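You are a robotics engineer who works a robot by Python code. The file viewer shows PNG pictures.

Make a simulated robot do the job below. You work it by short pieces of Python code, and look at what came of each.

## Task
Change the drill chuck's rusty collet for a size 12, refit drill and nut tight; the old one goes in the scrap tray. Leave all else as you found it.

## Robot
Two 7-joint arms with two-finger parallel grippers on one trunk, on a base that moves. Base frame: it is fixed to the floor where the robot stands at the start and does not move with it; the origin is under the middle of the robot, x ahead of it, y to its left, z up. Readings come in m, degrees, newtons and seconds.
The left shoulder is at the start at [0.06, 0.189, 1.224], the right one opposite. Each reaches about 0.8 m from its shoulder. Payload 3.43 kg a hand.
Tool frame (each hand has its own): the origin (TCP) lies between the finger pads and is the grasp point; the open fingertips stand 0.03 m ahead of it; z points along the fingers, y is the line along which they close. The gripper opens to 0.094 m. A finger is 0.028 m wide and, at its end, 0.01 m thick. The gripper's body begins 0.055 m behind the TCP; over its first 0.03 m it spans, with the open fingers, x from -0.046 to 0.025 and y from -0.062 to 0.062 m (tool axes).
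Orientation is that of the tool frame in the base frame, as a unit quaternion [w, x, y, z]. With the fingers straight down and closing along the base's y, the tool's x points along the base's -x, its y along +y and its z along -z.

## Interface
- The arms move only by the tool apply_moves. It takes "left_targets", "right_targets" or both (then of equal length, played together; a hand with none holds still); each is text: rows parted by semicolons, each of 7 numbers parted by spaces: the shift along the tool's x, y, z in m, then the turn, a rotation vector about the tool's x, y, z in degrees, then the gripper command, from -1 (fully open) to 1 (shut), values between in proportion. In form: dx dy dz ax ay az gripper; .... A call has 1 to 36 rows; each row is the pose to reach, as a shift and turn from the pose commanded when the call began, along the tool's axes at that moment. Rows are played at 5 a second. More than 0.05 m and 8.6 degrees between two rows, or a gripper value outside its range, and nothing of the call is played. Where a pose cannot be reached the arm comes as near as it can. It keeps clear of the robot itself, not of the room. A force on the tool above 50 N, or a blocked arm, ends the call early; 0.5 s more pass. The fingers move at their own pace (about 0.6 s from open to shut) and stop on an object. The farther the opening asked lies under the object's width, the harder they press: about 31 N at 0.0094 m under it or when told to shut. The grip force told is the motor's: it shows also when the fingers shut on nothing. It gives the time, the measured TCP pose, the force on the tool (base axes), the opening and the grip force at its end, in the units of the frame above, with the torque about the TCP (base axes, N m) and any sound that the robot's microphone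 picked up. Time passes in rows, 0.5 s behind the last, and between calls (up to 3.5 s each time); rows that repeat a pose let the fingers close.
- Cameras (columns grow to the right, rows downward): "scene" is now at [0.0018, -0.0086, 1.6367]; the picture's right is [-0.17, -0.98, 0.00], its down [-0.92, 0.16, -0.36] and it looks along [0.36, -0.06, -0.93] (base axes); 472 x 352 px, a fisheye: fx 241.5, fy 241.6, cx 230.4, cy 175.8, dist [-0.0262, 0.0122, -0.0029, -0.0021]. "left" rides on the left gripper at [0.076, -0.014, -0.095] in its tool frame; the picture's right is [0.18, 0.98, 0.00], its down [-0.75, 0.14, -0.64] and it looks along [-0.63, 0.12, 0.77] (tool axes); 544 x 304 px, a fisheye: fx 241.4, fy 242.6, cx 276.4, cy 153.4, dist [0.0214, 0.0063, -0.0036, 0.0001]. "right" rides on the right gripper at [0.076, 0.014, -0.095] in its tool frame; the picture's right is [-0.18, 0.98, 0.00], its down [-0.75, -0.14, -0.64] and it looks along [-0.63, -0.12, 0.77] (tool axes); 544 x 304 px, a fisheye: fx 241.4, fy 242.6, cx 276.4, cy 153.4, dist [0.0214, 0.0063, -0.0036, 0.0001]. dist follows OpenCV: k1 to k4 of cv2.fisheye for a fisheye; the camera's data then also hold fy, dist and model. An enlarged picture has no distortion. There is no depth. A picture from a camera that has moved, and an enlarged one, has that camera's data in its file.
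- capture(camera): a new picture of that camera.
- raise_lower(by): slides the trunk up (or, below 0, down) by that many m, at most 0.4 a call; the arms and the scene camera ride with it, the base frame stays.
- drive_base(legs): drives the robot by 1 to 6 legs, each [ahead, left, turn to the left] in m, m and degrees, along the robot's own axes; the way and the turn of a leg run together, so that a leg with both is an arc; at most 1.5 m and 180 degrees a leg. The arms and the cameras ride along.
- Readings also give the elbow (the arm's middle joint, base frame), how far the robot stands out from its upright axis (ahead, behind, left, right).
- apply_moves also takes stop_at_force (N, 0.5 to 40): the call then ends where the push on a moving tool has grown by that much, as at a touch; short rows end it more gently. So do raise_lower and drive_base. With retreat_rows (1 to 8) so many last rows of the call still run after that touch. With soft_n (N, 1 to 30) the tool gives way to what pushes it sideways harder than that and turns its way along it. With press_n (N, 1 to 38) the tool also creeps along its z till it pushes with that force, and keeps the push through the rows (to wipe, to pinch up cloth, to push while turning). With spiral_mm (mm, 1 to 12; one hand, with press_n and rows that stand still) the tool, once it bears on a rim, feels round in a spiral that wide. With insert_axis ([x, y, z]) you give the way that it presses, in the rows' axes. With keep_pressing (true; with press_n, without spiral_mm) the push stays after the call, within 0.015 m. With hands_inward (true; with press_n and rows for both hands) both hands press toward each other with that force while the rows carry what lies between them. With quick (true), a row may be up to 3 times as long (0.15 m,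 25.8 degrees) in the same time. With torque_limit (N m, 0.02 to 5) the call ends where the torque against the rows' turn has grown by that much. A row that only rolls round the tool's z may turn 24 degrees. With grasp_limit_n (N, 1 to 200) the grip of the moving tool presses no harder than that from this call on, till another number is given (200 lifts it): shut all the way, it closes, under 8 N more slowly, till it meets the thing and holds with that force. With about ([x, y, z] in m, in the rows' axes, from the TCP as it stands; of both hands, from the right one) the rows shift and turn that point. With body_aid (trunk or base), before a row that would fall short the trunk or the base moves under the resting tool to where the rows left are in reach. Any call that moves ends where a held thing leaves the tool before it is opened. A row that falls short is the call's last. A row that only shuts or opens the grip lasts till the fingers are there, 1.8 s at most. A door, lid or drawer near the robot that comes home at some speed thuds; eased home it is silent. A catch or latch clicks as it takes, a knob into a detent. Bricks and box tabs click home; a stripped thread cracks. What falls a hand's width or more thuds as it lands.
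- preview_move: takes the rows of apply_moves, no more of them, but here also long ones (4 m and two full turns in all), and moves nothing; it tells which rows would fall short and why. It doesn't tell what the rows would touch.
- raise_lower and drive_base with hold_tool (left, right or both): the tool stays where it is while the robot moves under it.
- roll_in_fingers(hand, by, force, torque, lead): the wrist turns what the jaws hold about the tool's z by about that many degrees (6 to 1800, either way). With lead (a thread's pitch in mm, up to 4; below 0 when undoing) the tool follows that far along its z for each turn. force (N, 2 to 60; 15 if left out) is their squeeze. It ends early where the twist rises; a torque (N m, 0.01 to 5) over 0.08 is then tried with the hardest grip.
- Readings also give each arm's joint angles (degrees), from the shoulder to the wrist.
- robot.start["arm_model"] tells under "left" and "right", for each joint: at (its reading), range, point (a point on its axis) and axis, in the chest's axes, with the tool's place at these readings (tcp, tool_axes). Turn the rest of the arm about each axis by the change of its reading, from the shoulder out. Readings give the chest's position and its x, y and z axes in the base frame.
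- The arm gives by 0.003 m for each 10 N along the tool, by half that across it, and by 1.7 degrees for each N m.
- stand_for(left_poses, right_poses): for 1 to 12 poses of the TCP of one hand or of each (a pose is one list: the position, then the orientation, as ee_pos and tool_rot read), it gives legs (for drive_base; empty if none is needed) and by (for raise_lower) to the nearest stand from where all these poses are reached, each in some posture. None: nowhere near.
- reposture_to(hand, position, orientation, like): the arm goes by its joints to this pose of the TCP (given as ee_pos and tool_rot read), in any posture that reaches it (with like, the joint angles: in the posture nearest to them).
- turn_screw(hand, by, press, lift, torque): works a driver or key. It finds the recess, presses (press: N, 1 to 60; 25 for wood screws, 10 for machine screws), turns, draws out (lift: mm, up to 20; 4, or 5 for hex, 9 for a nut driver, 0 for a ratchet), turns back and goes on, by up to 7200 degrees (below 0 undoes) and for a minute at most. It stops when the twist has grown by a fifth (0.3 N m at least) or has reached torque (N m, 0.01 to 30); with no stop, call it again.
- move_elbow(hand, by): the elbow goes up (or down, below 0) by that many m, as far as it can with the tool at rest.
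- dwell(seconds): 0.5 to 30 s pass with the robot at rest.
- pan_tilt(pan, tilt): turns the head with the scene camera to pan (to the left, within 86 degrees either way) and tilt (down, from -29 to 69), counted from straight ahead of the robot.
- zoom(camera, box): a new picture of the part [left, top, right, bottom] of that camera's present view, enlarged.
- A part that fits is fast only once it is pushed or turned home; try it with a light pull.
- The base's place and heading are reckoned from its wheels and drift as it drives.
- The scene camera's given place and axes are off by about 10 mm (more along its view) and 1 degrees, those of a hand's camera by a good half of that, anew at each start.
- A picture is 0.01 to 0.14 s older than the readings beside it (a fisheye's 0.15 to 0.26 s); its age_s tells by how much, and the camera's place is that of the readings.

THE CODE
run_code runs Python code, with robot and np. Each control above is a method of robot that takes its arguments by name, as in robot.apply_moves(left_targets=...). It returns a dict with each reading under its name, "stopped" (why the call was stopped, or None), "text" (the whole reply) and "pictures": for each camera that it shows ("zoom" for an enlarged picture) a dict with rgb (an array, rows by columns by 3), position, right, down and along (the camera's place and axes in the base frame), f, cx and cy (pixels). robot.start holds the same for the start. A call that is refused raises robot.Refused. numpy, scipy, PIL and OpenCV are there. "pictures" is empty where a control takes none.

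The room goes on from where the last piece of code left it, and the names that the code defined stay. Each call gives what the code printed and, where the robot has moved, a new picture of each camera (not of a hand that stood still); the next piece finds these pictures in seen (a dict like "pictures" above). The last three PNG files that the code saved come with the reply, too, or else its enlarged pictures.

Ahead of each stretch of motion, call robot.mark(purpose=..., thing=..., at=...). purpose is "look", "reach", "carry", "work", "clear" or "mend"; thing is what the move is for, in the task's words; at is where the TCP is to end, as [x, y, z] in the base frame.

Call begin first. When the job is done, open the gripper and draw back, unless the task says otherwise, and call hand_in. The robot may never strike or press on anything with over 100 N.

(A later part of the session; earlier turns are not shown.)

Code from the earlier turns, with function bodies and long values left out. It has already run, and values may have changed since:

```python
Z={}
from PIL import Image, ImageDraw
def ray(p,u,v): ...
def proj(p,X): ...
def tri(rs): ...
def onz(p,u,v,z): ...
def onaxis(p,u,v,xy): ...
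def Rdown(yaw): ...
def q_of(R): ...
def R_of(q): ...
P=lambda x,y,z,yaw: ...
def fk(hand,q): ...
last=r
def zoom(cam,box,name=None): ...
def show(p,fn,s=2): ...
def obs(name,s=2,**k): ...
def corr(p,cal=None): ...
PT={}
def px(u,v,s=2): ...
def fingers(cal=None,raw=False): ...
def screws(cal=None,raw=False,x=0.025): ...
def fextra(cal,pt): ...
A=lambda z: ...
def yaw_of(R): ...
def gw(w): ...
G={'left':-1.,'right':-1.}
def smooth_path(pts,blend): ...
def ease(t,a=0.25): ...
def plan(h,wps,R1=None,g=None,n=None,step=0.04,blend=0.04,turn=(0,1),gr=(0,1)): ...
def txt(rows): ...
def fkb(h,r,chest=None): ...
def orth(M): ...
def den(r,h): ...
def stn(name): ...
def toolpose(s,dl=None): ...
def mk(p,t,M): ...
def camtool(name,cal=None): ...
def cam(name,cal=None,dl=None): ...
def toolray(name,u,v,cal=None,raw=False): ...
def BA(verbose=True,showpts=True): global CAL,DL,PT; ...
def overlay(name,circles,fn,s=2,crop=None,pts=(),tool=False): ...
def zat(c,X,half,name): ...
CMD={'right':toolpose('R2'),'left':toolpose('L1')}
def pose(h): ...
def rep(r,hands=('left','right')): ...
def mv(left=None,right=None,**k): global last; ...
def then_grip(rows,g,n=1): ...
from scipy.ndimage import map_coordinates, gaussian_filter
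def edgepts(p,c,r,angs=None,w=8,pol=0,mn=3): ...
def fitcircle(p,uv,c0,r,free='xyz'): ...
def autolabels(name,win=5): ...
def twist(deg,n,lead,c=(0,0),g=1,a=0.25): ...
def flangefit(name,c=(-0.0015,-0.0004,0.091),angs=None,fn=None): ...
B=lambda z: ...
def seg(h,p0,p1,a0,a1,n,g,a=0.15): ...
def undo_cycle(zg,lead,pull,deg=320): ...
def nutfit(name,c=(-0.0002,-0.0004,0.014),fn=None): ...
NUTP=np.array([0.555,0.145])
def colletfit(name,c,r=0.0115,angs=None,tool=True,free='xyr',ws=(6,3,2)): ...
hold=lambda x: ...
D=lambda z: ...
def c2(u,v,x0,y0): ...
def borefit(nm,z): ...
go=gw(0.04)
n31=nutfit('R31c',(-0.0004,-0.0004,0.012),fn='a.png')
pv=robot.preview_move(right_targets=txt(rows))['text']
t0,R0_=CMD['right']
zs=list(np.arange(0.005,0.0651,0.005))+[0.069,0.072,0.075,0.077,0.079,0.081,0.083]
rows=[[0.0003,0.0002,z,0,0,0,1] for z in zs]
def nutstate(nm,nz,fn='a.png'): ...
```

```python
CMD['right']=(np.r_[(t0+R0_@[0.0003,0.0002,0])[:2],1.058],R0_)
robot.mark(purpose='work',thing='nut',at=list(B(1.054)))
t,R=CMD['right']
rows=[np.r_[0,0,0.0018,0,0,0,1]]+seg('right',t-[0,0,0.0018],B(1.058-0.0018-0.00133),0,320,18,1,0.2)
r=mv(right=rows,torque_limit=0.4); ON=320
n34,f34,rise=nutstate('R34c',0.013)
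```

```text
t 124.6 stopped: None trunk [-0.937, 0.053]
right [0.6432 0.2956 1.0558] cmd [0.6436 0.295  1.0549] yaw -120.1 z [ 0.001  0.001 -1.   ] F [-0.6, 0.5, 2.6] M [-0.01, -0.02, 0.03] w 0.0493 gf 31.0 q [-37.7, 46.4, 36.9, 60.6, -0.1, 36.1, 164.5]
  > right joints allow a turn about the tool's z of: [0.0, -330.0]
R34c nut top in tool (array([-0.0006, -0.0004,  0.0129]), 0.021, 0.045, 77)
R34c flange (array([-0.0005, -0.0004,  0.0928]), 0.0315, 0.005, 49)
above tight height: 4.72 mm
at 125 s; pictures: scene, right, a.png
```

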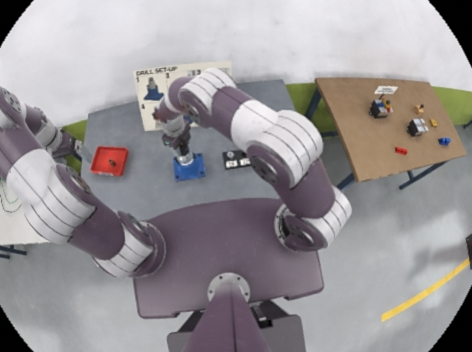

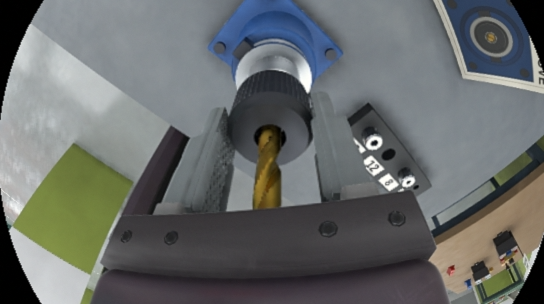

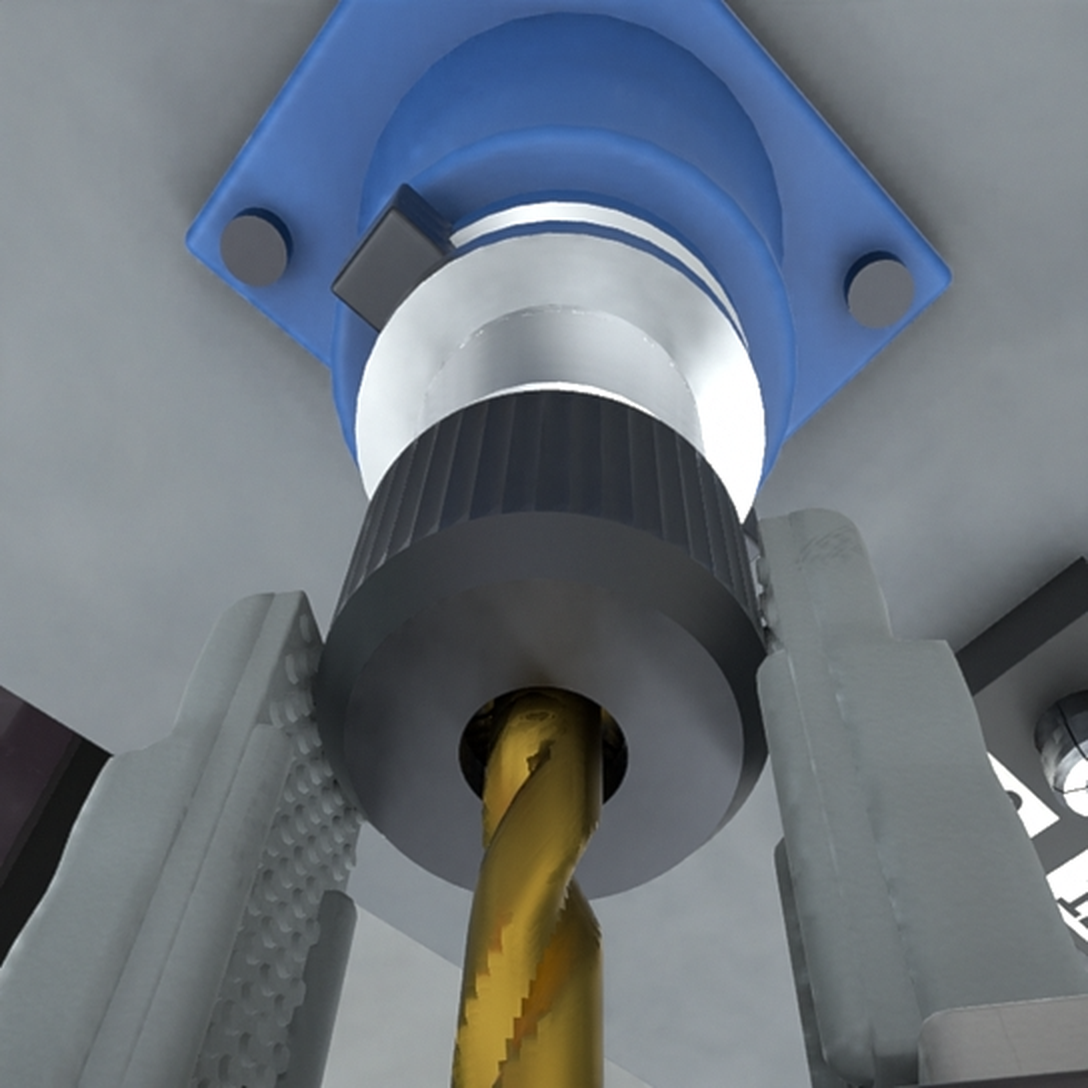

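```python
def do_cycle(zg,deg=320):
    t,R=CMD['right']; go=gw(0.060)
    rows=[np.r_[0,0,0,0,0,0,go]]+seg('right',t,B(zg),0,-deg,16,go)
    e=rows[-1].copy(); e[6]=1; rows.append(e)
    rows+=seg('right',B(zg),B(zg-0.0015*deg/360-0.0002),-deg,0,17,1,0.2)
    return np.array(rows)
k=35
for i in range(3):
    r=mv(right=do_cycle(1.0552)); ON+=320; prev=rise
    n_,f_,rise=nutstate('R%dc'%k,0.0167-prev); k+=1
    if r['stopped'] or abs(prev-rise-0.00133)>0.0006 or abs(r['right_moment'][2])>0.2: break
```

```text
t 133.2 stopped: None trunk [-0.937, 0.053]
right [0.6435 0.2959 1.0541] cmd [0.6436 0.295  1.0537] yaw -120.5 z [ 0.     0.002 -1.   ] F [0.2, -1.2, 2.7] M [0.05, -0.02, 0.05] w 0.0494 gf 31.2 q [-37.7, 47.0, 36.2, 61.0, 0.0, 35.7, 164.8]
  > right joints allow a turn about the tool's z of: [0.0, -330.0]
R35c nut top in tool (array([-0.0003, -0.0004,  0.0118]), 0.021, 0.009, 84)
R35c flange (array([-0.0002, -0.0003,  0.0904]), 0.0315, 0.003, 49)
above tight height: 3.43 mm
t 141.2 stopped: None trunk [-0.937, 0.053]
right [0.6432 0.2955 1.0538] cmd [0.6436 0.295  1.0537] yaw -120.2 z [ 0.    -0.001 -1.   ] F [-0.6, -0.8, -0.2] M [0.03, -0.02, 0.08] w 0.0496 gf 31.1 q [-37.7, 47.3, 35.7, 61.4, -0.1, 35.7, 164.7]
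  > right joints allow a turn about the tool's z of: [0.0, -330.0]
R36c nut top in tool (array([-0.0001, -0.0004,  0.013 ]), 0.021, 0.046, 79)
R36c flange (array([ 0.0002, -0.0003,  0.0902]), 0.0315, 0.003, 49)
above tight height: 2.08 mm
t 149.4 stopped: None trunk [-0.937, 0.053]
right [0.6438 0.2963 1.054 ] cmd [0.6436 0.295  1.0537] yaw -120.3 z [ 0.     0.001 -1.   ] F [-0.8, -1.3, 3.0] M [0.01, -0.07, 0.11] w 0.0496 gf 30.7 q [-37.7, 47.6, 35.1, 61.6, 0.0, 35.7, 164.7]
  > right joints allow a turn about the tool's z of: [0.0, -330.0]
R37c nut top in tool (array([-0.0007, -0.0004,  0.0143]), 0.021, 0.046, 85)
R37c flange (array([-0.0004, -0.0003,  0.0902]), 0.0315, 0.005, 49)
above tight height: 0.77 mm
at 149 s; pictures: scene, a.png
```

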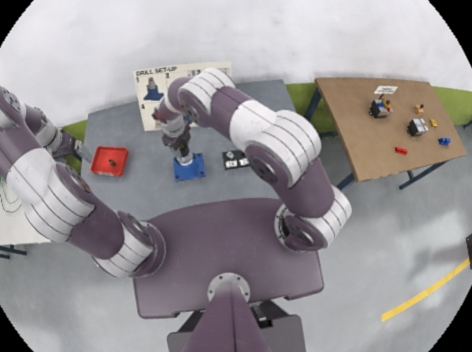

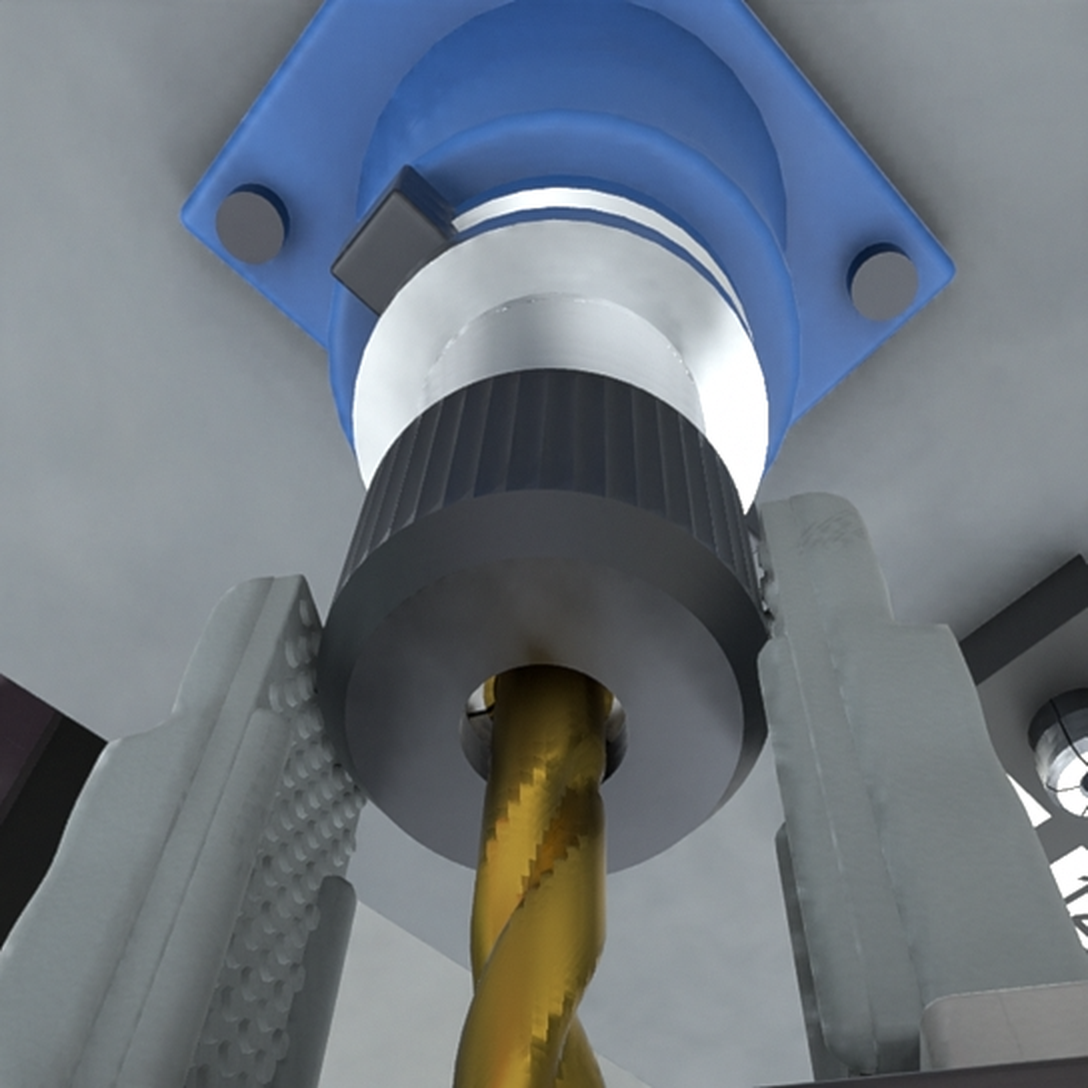

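```python
t,R=CMD['right']; go=gw(0.060)
rows=[np.r_[0,0,0,0,0,0,go]]+seg('right',t,B(1.0546),0,-260,13,go)
e=rows[-1].copy(); e[6]=1; rows.append(e)
r=mv(right=rows); y0=yaw_of(den(last,'right')[1]); q70=last['right_joint angles'][6]
n_,f_,rise=nutstate('R38c',0.015,'b.png')
TG=CMD['right']
ang=np.cumsum([8,16,20,20,18,14,12,10,8,7]+[6]*2+[5]*20)
r=mv(right=[[0,0,0.0015*a/360,0,0,a,1] for a in ang],torque_limit=0.7)
print('turned',last['right_joint angles'][6]-q70)
n_,f_,rise=nutstate('R39c',0.015)
```

```text
t 153.3 stopped: None trunk [-0.937, 0.053]
right [0.644  0.2954 1.0539] cmd [0.6436 0.295  1.0546] yaw 140.1 z [-0.004 -0.    -1.   ] F [0.4, 0.2, 0.9] M [0.15, -0.05, 0.02] w 0.0489 gf 31.0 q [-37.6, 48.2, 33.7, 62.7, 0.2, 35.5, -96.0]
  > right joints allow a turn about the tool's z of: [260.0, -70.0]
R38c nut top in tool (array([-0.0012, -0.0004,  0.0144]), 0.021, 0.043, 84)
R38c flange (array([-0.0008, -0.0006,  0.0902]), 0.0315, 0.009, 50)
above tight height: 0.64 mm
t 159.1 stopped: stopped in row 22 (right hand): the torque grew by the amount asked; the commanded pose is now the measured one trunk [-0.937, 0.053]
right [0.6422 0.2955 1.0538] cmd [0.6422 0.2955 1.0538] yaw -44.2 z [-0.001  0.001 -1.   ] F [0.7, 0.0, 0.7] M [0.04, -0.01, -0.18] w 0.0488 gf 30.0 q [-37.7, 47.3, 35.7, 61.4, 0.1, 35.6, 88.5]
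  > right joints allow a turn about the tool's z of: [80.0, -260.0]
  > stopped in row 22 (right hand): the torque grew by the amount asked; the commanded pose is now the measured one
turned 184.5
R39c nut top in tool (array([-0.0011, -0.0004,  0.015 ]), 0.021, 0.01, 92)
R39c flange (array([-0.0011, -0.0002,  0.0902]), 0.0315, 0.004, 49)
above tight height: 0.10 mm
at 159 s; pictures: scene, right, b.png, a.png
```

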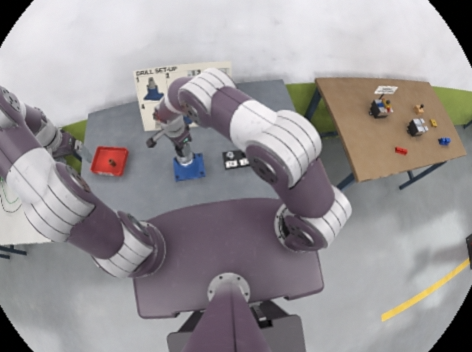

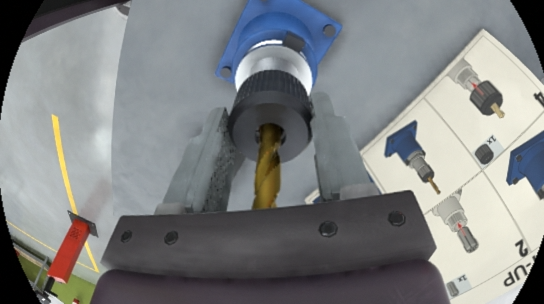

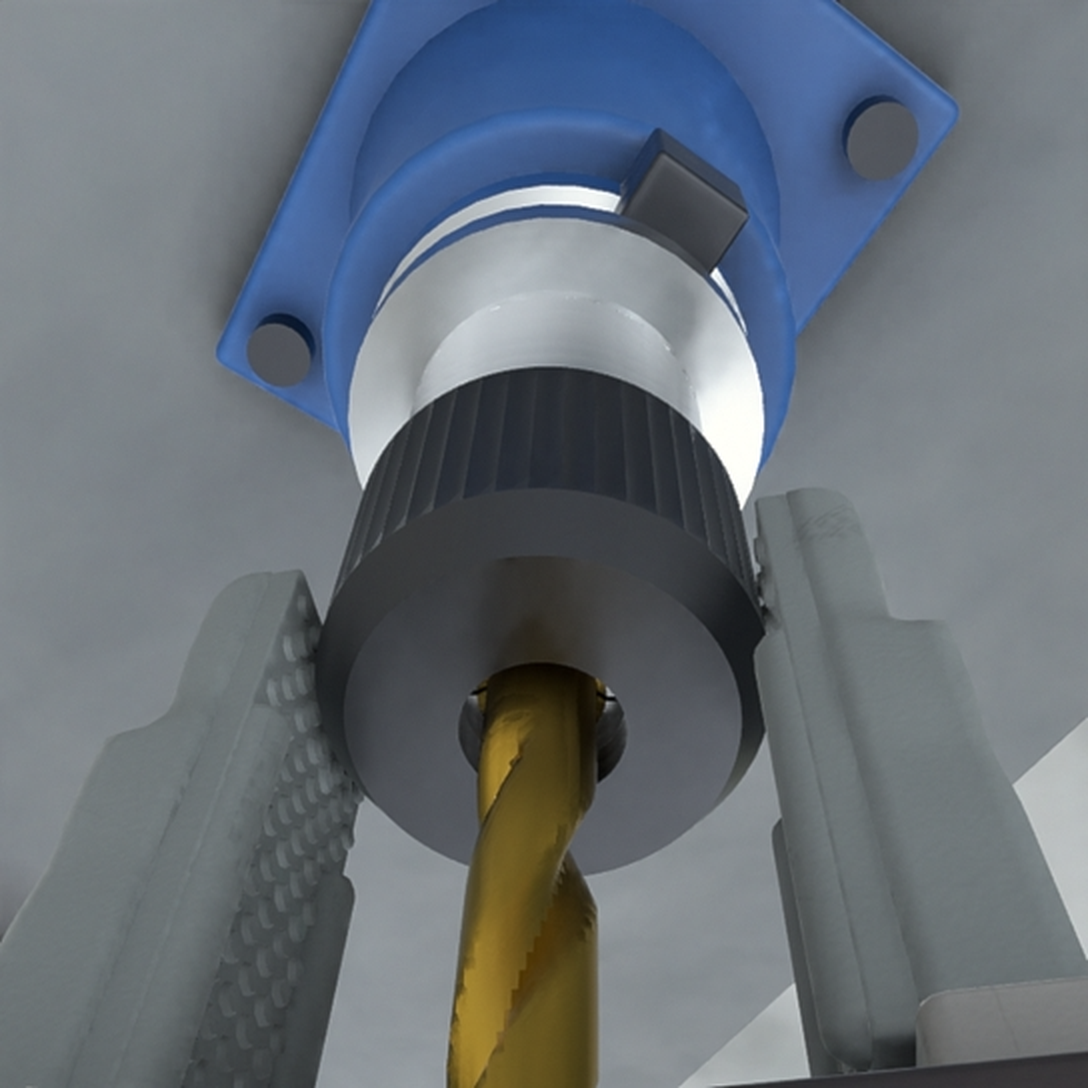

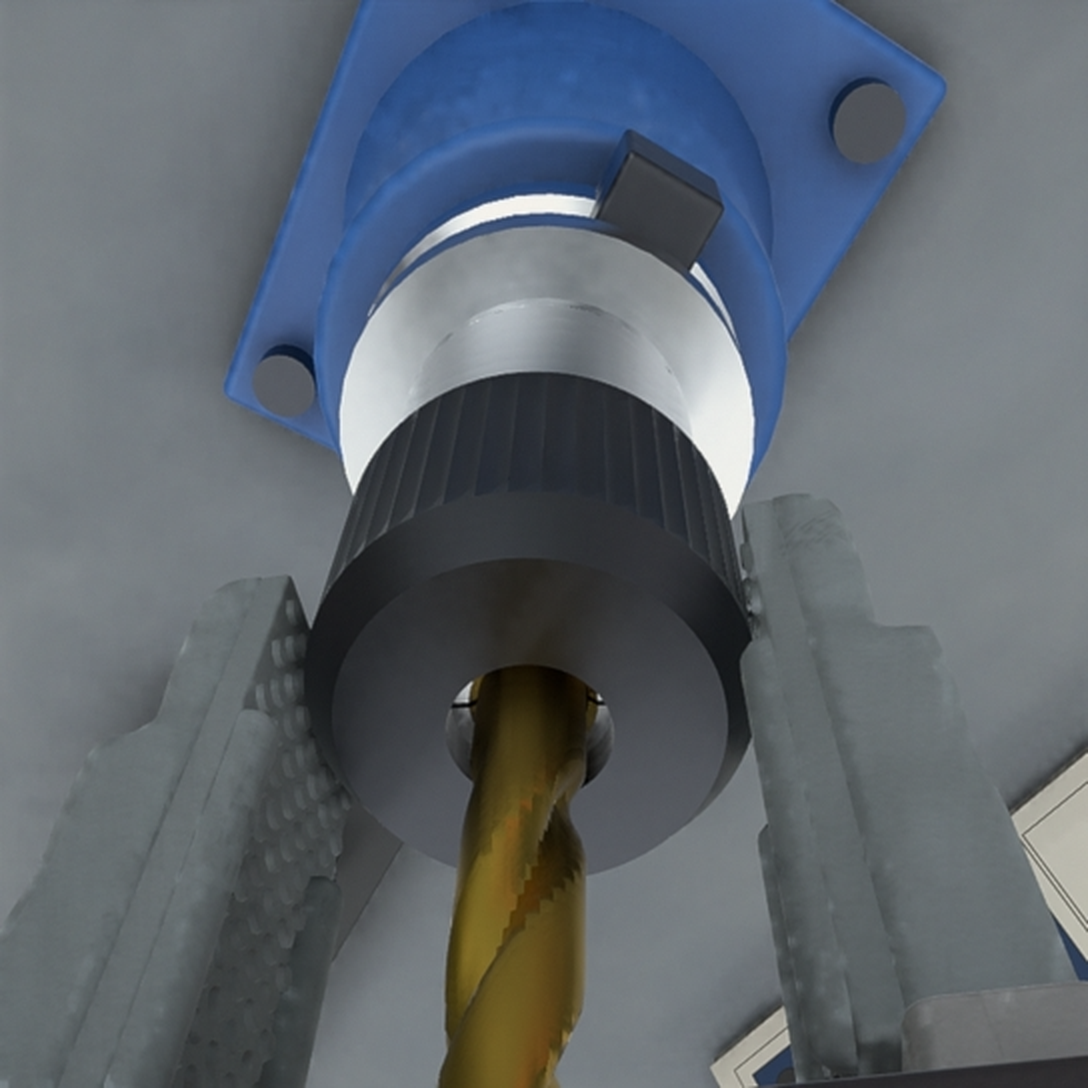

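```python
q71=last['right_joint angles'][6]
ang=np.arange(1,15)*1.5
r=mv(right=[[0,0,0,0,0,a,1] for a in ang],torque_limit=1.3)
print('turned',last['right_joint angles'][6]-q71)
n_,f_,rise=nutstate('R40c',0.015)
def knurl(nm,c):
    p=camtool(nm); g=p['rgb'].astype(float).mean(2); an=np.radians(np.arange(-50,70,0.2)); out=[]
    for z in np.arange(0.008,0.034,0.001):
        uv=np.array([proj(p,c+[0.025*np.cos(a),0.025*np.sin(a),z]) for a in an]); out.append(map_coordinates(g,[uv[:,1],uv[:,0]],order=1))
    o=np.mean(out,0); return o-gaussian_filter(o,15)
k1=knurl('R39c',nutfit('R39c',(-0.001,-0.0004,0.015)));k2=knurl('R40c',n_);k0=knurl('R38c',nutfit('R38c',(-0.001,-0.0004,0.0145)))
im=np.vstack([np.tile(x,(60,1)) for x in(k0,k1,k2)]); Image.fromarray(np.clip(128+im*20,0,255).astype(np.uint8)).resize((1200,360)).save('b.png')
```

```text
t 162.6 stopped: None trunk [-0.937, 0.053]
right [0.6423 0.2954 1.0542] cmd [0.6422 0.2955 1.0538] yaw -63.9 z [-0.002  0.007 -1.   ] F [0.9, 0.1, -0.3] M [0.04, -0.05, 0.4] w 0.0493 gf 30.9 q [-37.6, 47.1, 35.7, 61.7, 0.6, 35.3, 107.7]
  > right joints allow a turn about the tool's z of: [60.0, -280.0]
turned 19.200000000000003
R40c nut top in tool (array([-0.0004, -0.0004,  0.0148]), 0.021, 0.007, 87)
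R40c flange (array([-0.0009, -0.0003,  0.0901]), 0.0315, 0.057, 50)
above tight height: 0.20 mm
R39c nut top in tool (array([-0.0011, -0.0004,  0.015 ]), 0.021, 0.002, 92)
R38c nut top in tool (array([-0.0012, -0.0004,  0.0145]), 0.021, 0.04, 82)
at 163 s; pictures: scene, right, a.png, b.png
```

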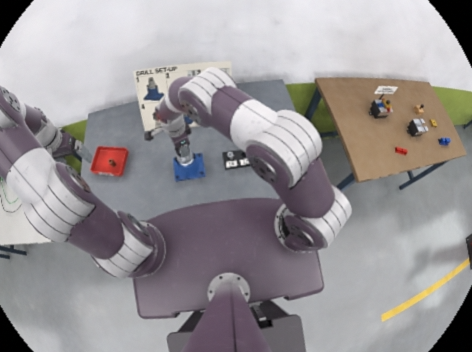

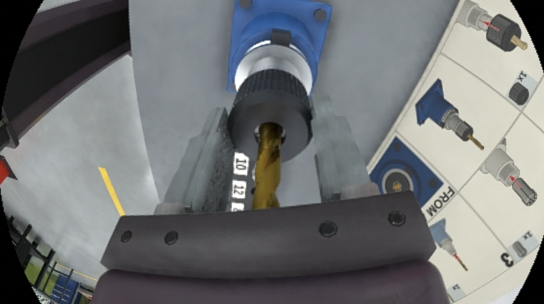

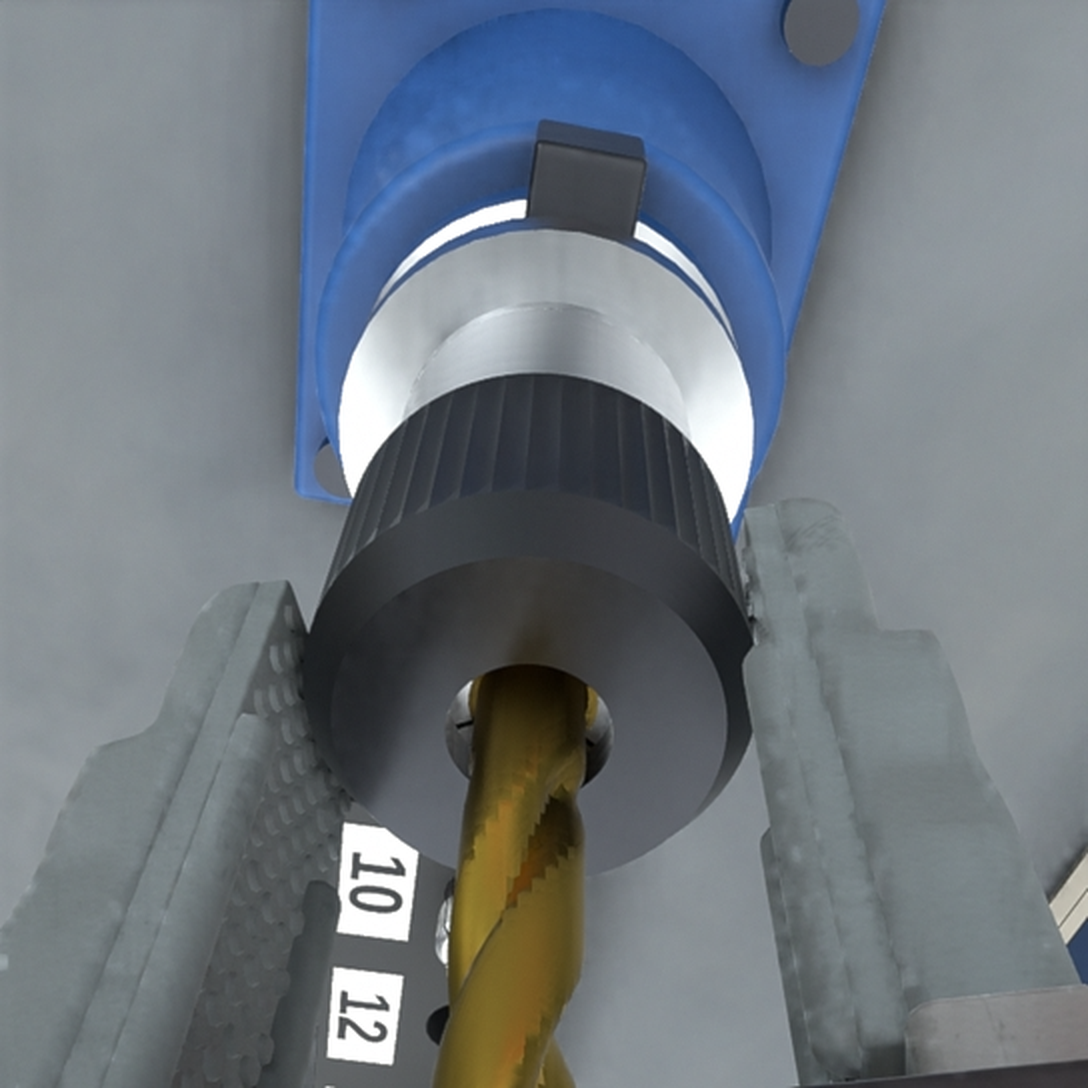

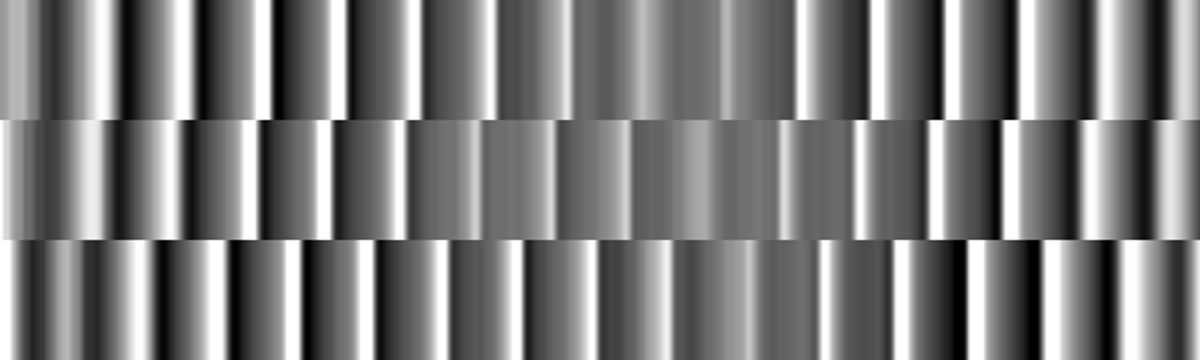

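```python
def phase(nm,c0):
    c=nutfit(nm,c0); o=knurl(nm,c); an=np.arange(-50,70,0.2); z=(o*np.exp(2j*np.pi*an/7.5)*np.hanning(len(o))).sum(); return np.angle(z)/2/np.pi*7.5,c
for nm,z in (('R3c',.0158),('R4c',.0158),('R5c',.0158),('R38c',.0145),('R39c',.015),('R40c',.015)):
    ph,c=phase(nm,(-0.001,-0.0004,z)); f=flangefit(nm,[c[0],-0.0003,c[2]+0.0753]); print('   ',nm,'knurl phase %.2f'%ph,'height %.2f'%((f[2]-c[2])*1000))
```

```text
R3c nut top in tool (array([-0.0015, -0.0004,  0.0158]), 0.021, 0.005, 96)
R3c flange (array([-0.0016, -0.0002,  0.0909]), 0.0315, 0.006, 50)
    R3c knurl phase -0.76 height 75.17
R4c nut top in tool (array([-0.0015, -0.0004,  0.0158]), 0.021, 0.007, 92)
R4c flange (array([-0.0016, -0.0002,  0.0911]), 0.0315, 0.005, 50)
    R4c knurl phase -0.59 height 75.28
R5c nut top in tool (array([-0.0017, -0.0004,  0.0159]), 0.021, 0.044, 93)
R5c flange (array([-0.0012, -0.0003,  0.0918]), 0.0315, 0.003, 50)
    R5c knurl phase -1.36 height 75.83
R38c nut top in tool (array([-0.0012, -0.0004,  0.0145]), 0.021, 0.04, 82)
R38c flange (array([-0.0008, -0.0006,  0.0902]), 0.0315, 0.016, 50)
    R38c knurl phase -0.99 height 75.73
R39c nut top in tool (array([-0.0011, -0.0004,  0.015 ]), 0.021, 0.002, 92)
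R39c flange (array([-0.0011, -0.0002,  0.0902]), 0.0315, 0.004, 49)
    R39c knurl phase -2.79 height 75.19
R40c nut top in tool (array([-0.0004, -0.0004,  0.0148]), 0.021, 0.015, 89)
R40c flange (array([-0.0009, -0.0003,  0.0901]), 0.0315, 0.057, 50)
    R40c knurl phase 1.31 height 75.33
at 163 s; pictures: none, as the robot has not moved
```

```python
robot.mark(purpose='clear',thing='nut',at=[0.55,0.05,1.22])
t,R=CMD['right']; go=gw(0.07); G['right']=go
rows=np.vstack([np.r_[np.zeros(6),go],plan('right',[t+[0,0,0.135],[0.55,0.05,1.22]],g=-1,gr=(0,0.4),blend=0.04,n=14)])
pv=robot.preview_move(right_targets=txt(rows))['text']; print(pv)
if 'every row' in pv:
    r=mv(right=rows)
    zat('scene',A(1.04),28,'S41c'); zat('left',A(1.04),45,'L41c'); autolabels('L41c'); BA(False)
    zt=PT['a_nut'][2]; C=[(A(zt),0.021),(A(zt-.0375),0.025)]
    overlay('L41c',C,'a.png',pts=[PT['a_tip'],PT['c10'],PT['c8']],s=3,crop=[100,620,950,1088])
    show(Z['S41c'],'b.png')
    show(zoom('scene',[80,50,300,220]),'c.png')
```

```text
every row is in reach
t 166.2 stopped: None trunk [-0.937, 0.053]
right [0.5529 0.0514 1.2159] cmd [0.55 0.05 1.22] yaw -64.7 z [-0.002  0.007 -1.   ] F [-0.2, -0.3, 0.8] M [-0.01, 0.01, -0.01] w 0.094 gf 0.1 q [-11.4, -5.6, 36.2, 120.8, 0.8, 28.6, 82.2]
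  > right joints allow a turn about the tool's z of: [90.0, -250.0]
L41c labels 12 of 13 shift [4.1338 0.2531]
at 166 s; pictures: scene, right, a.png, b.png, c.png
```

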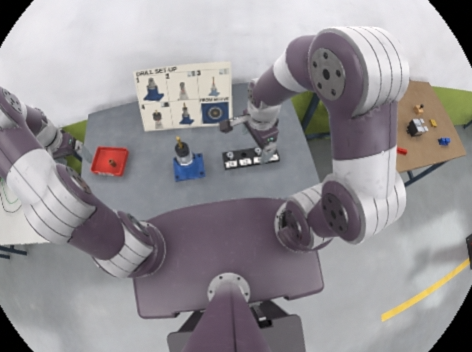

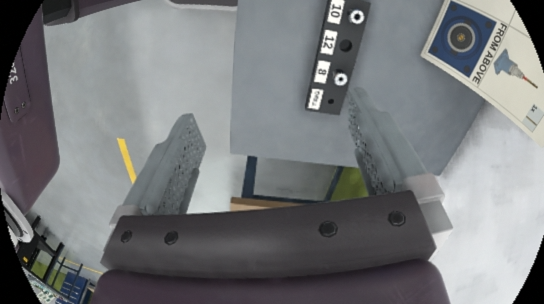

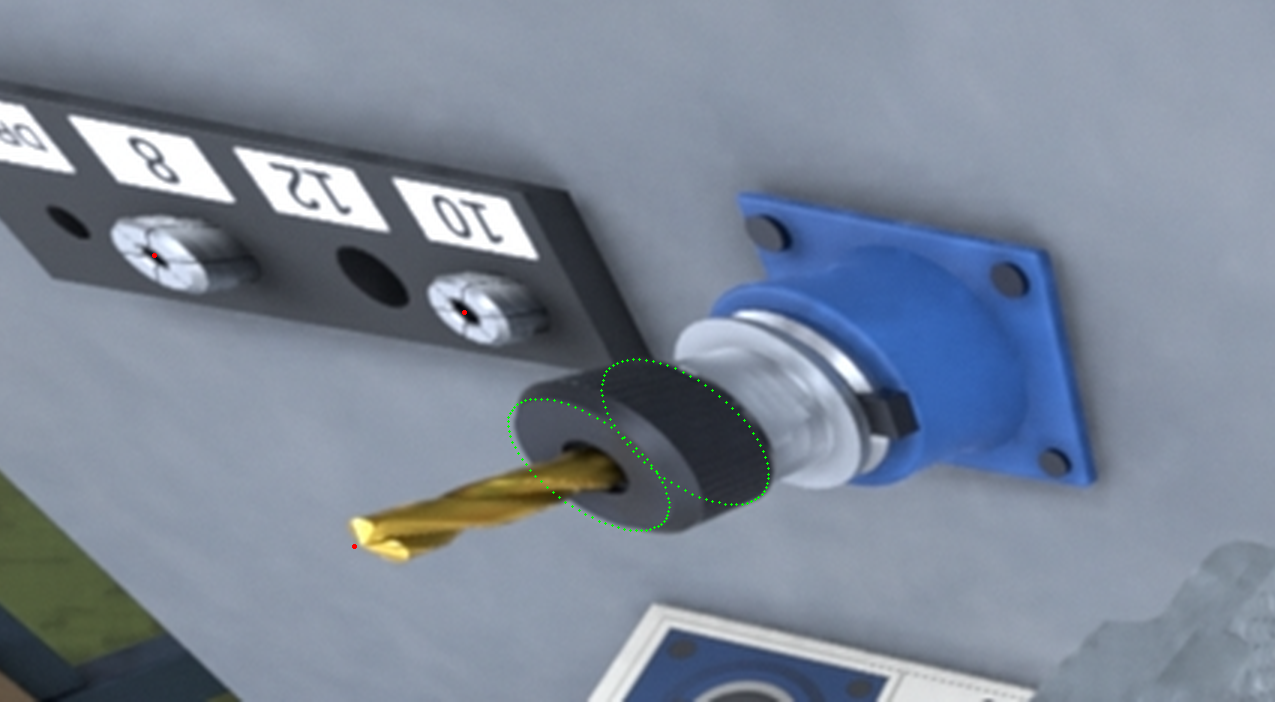

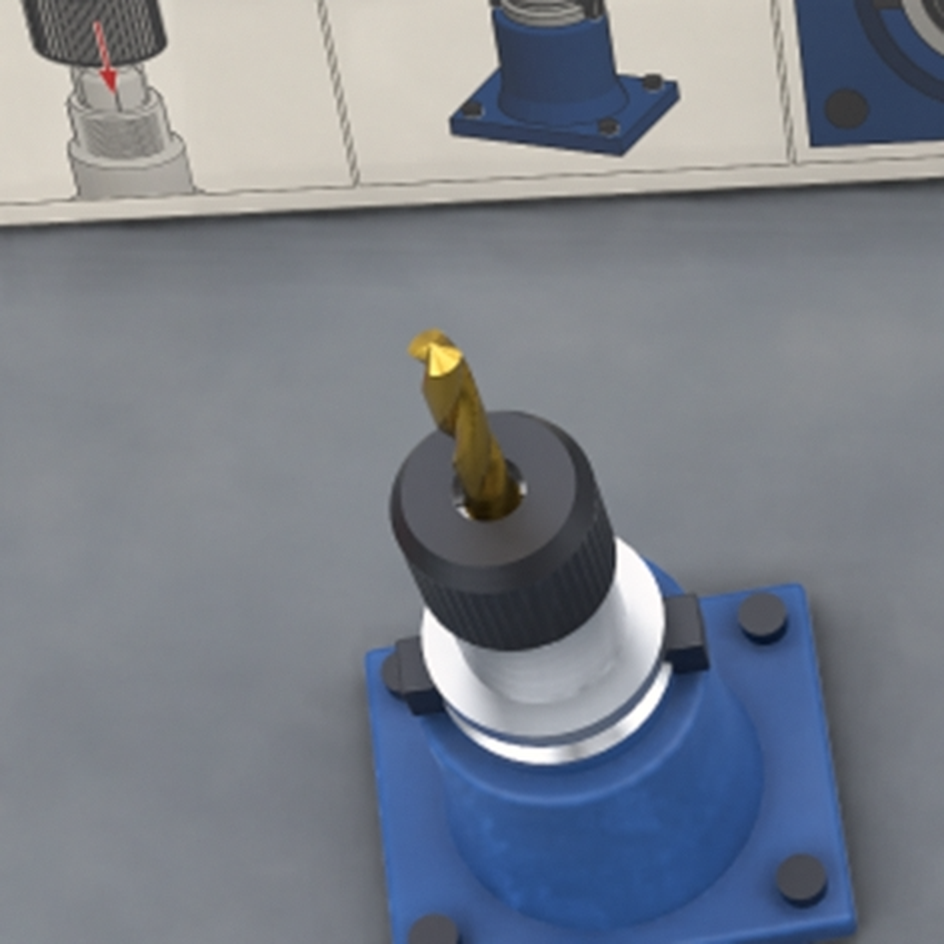

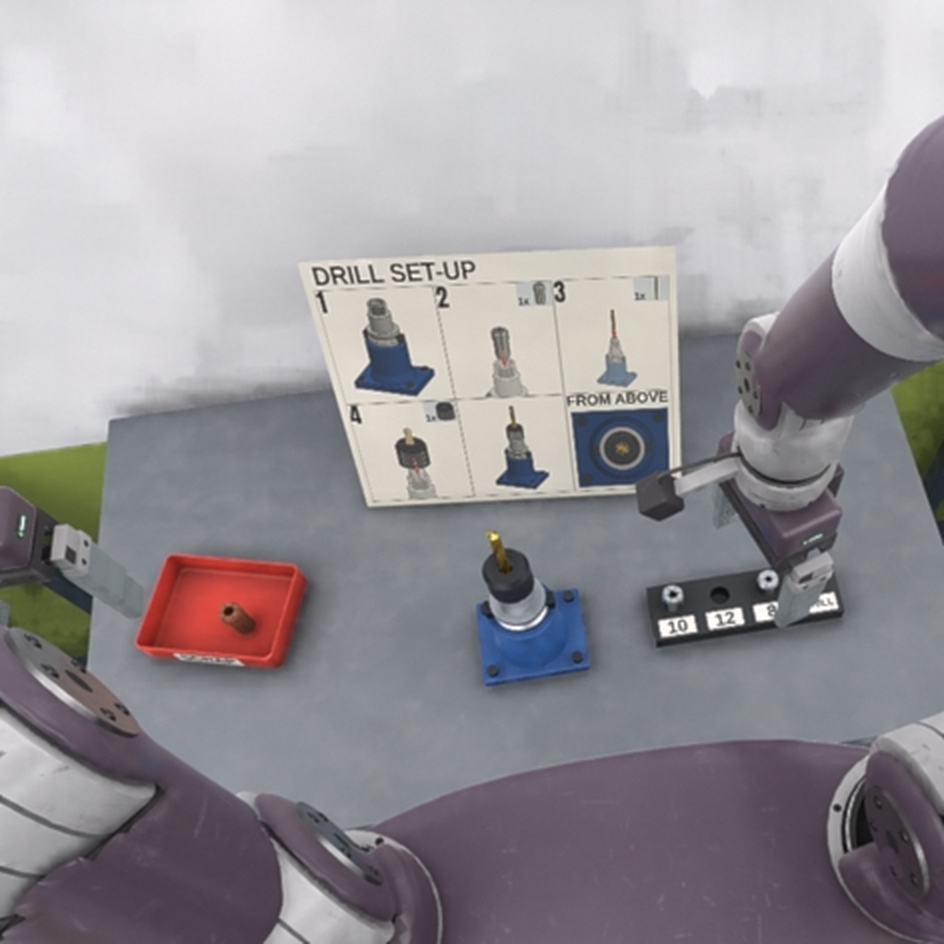

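Request:
hand_in()

```text
Handed in.
```

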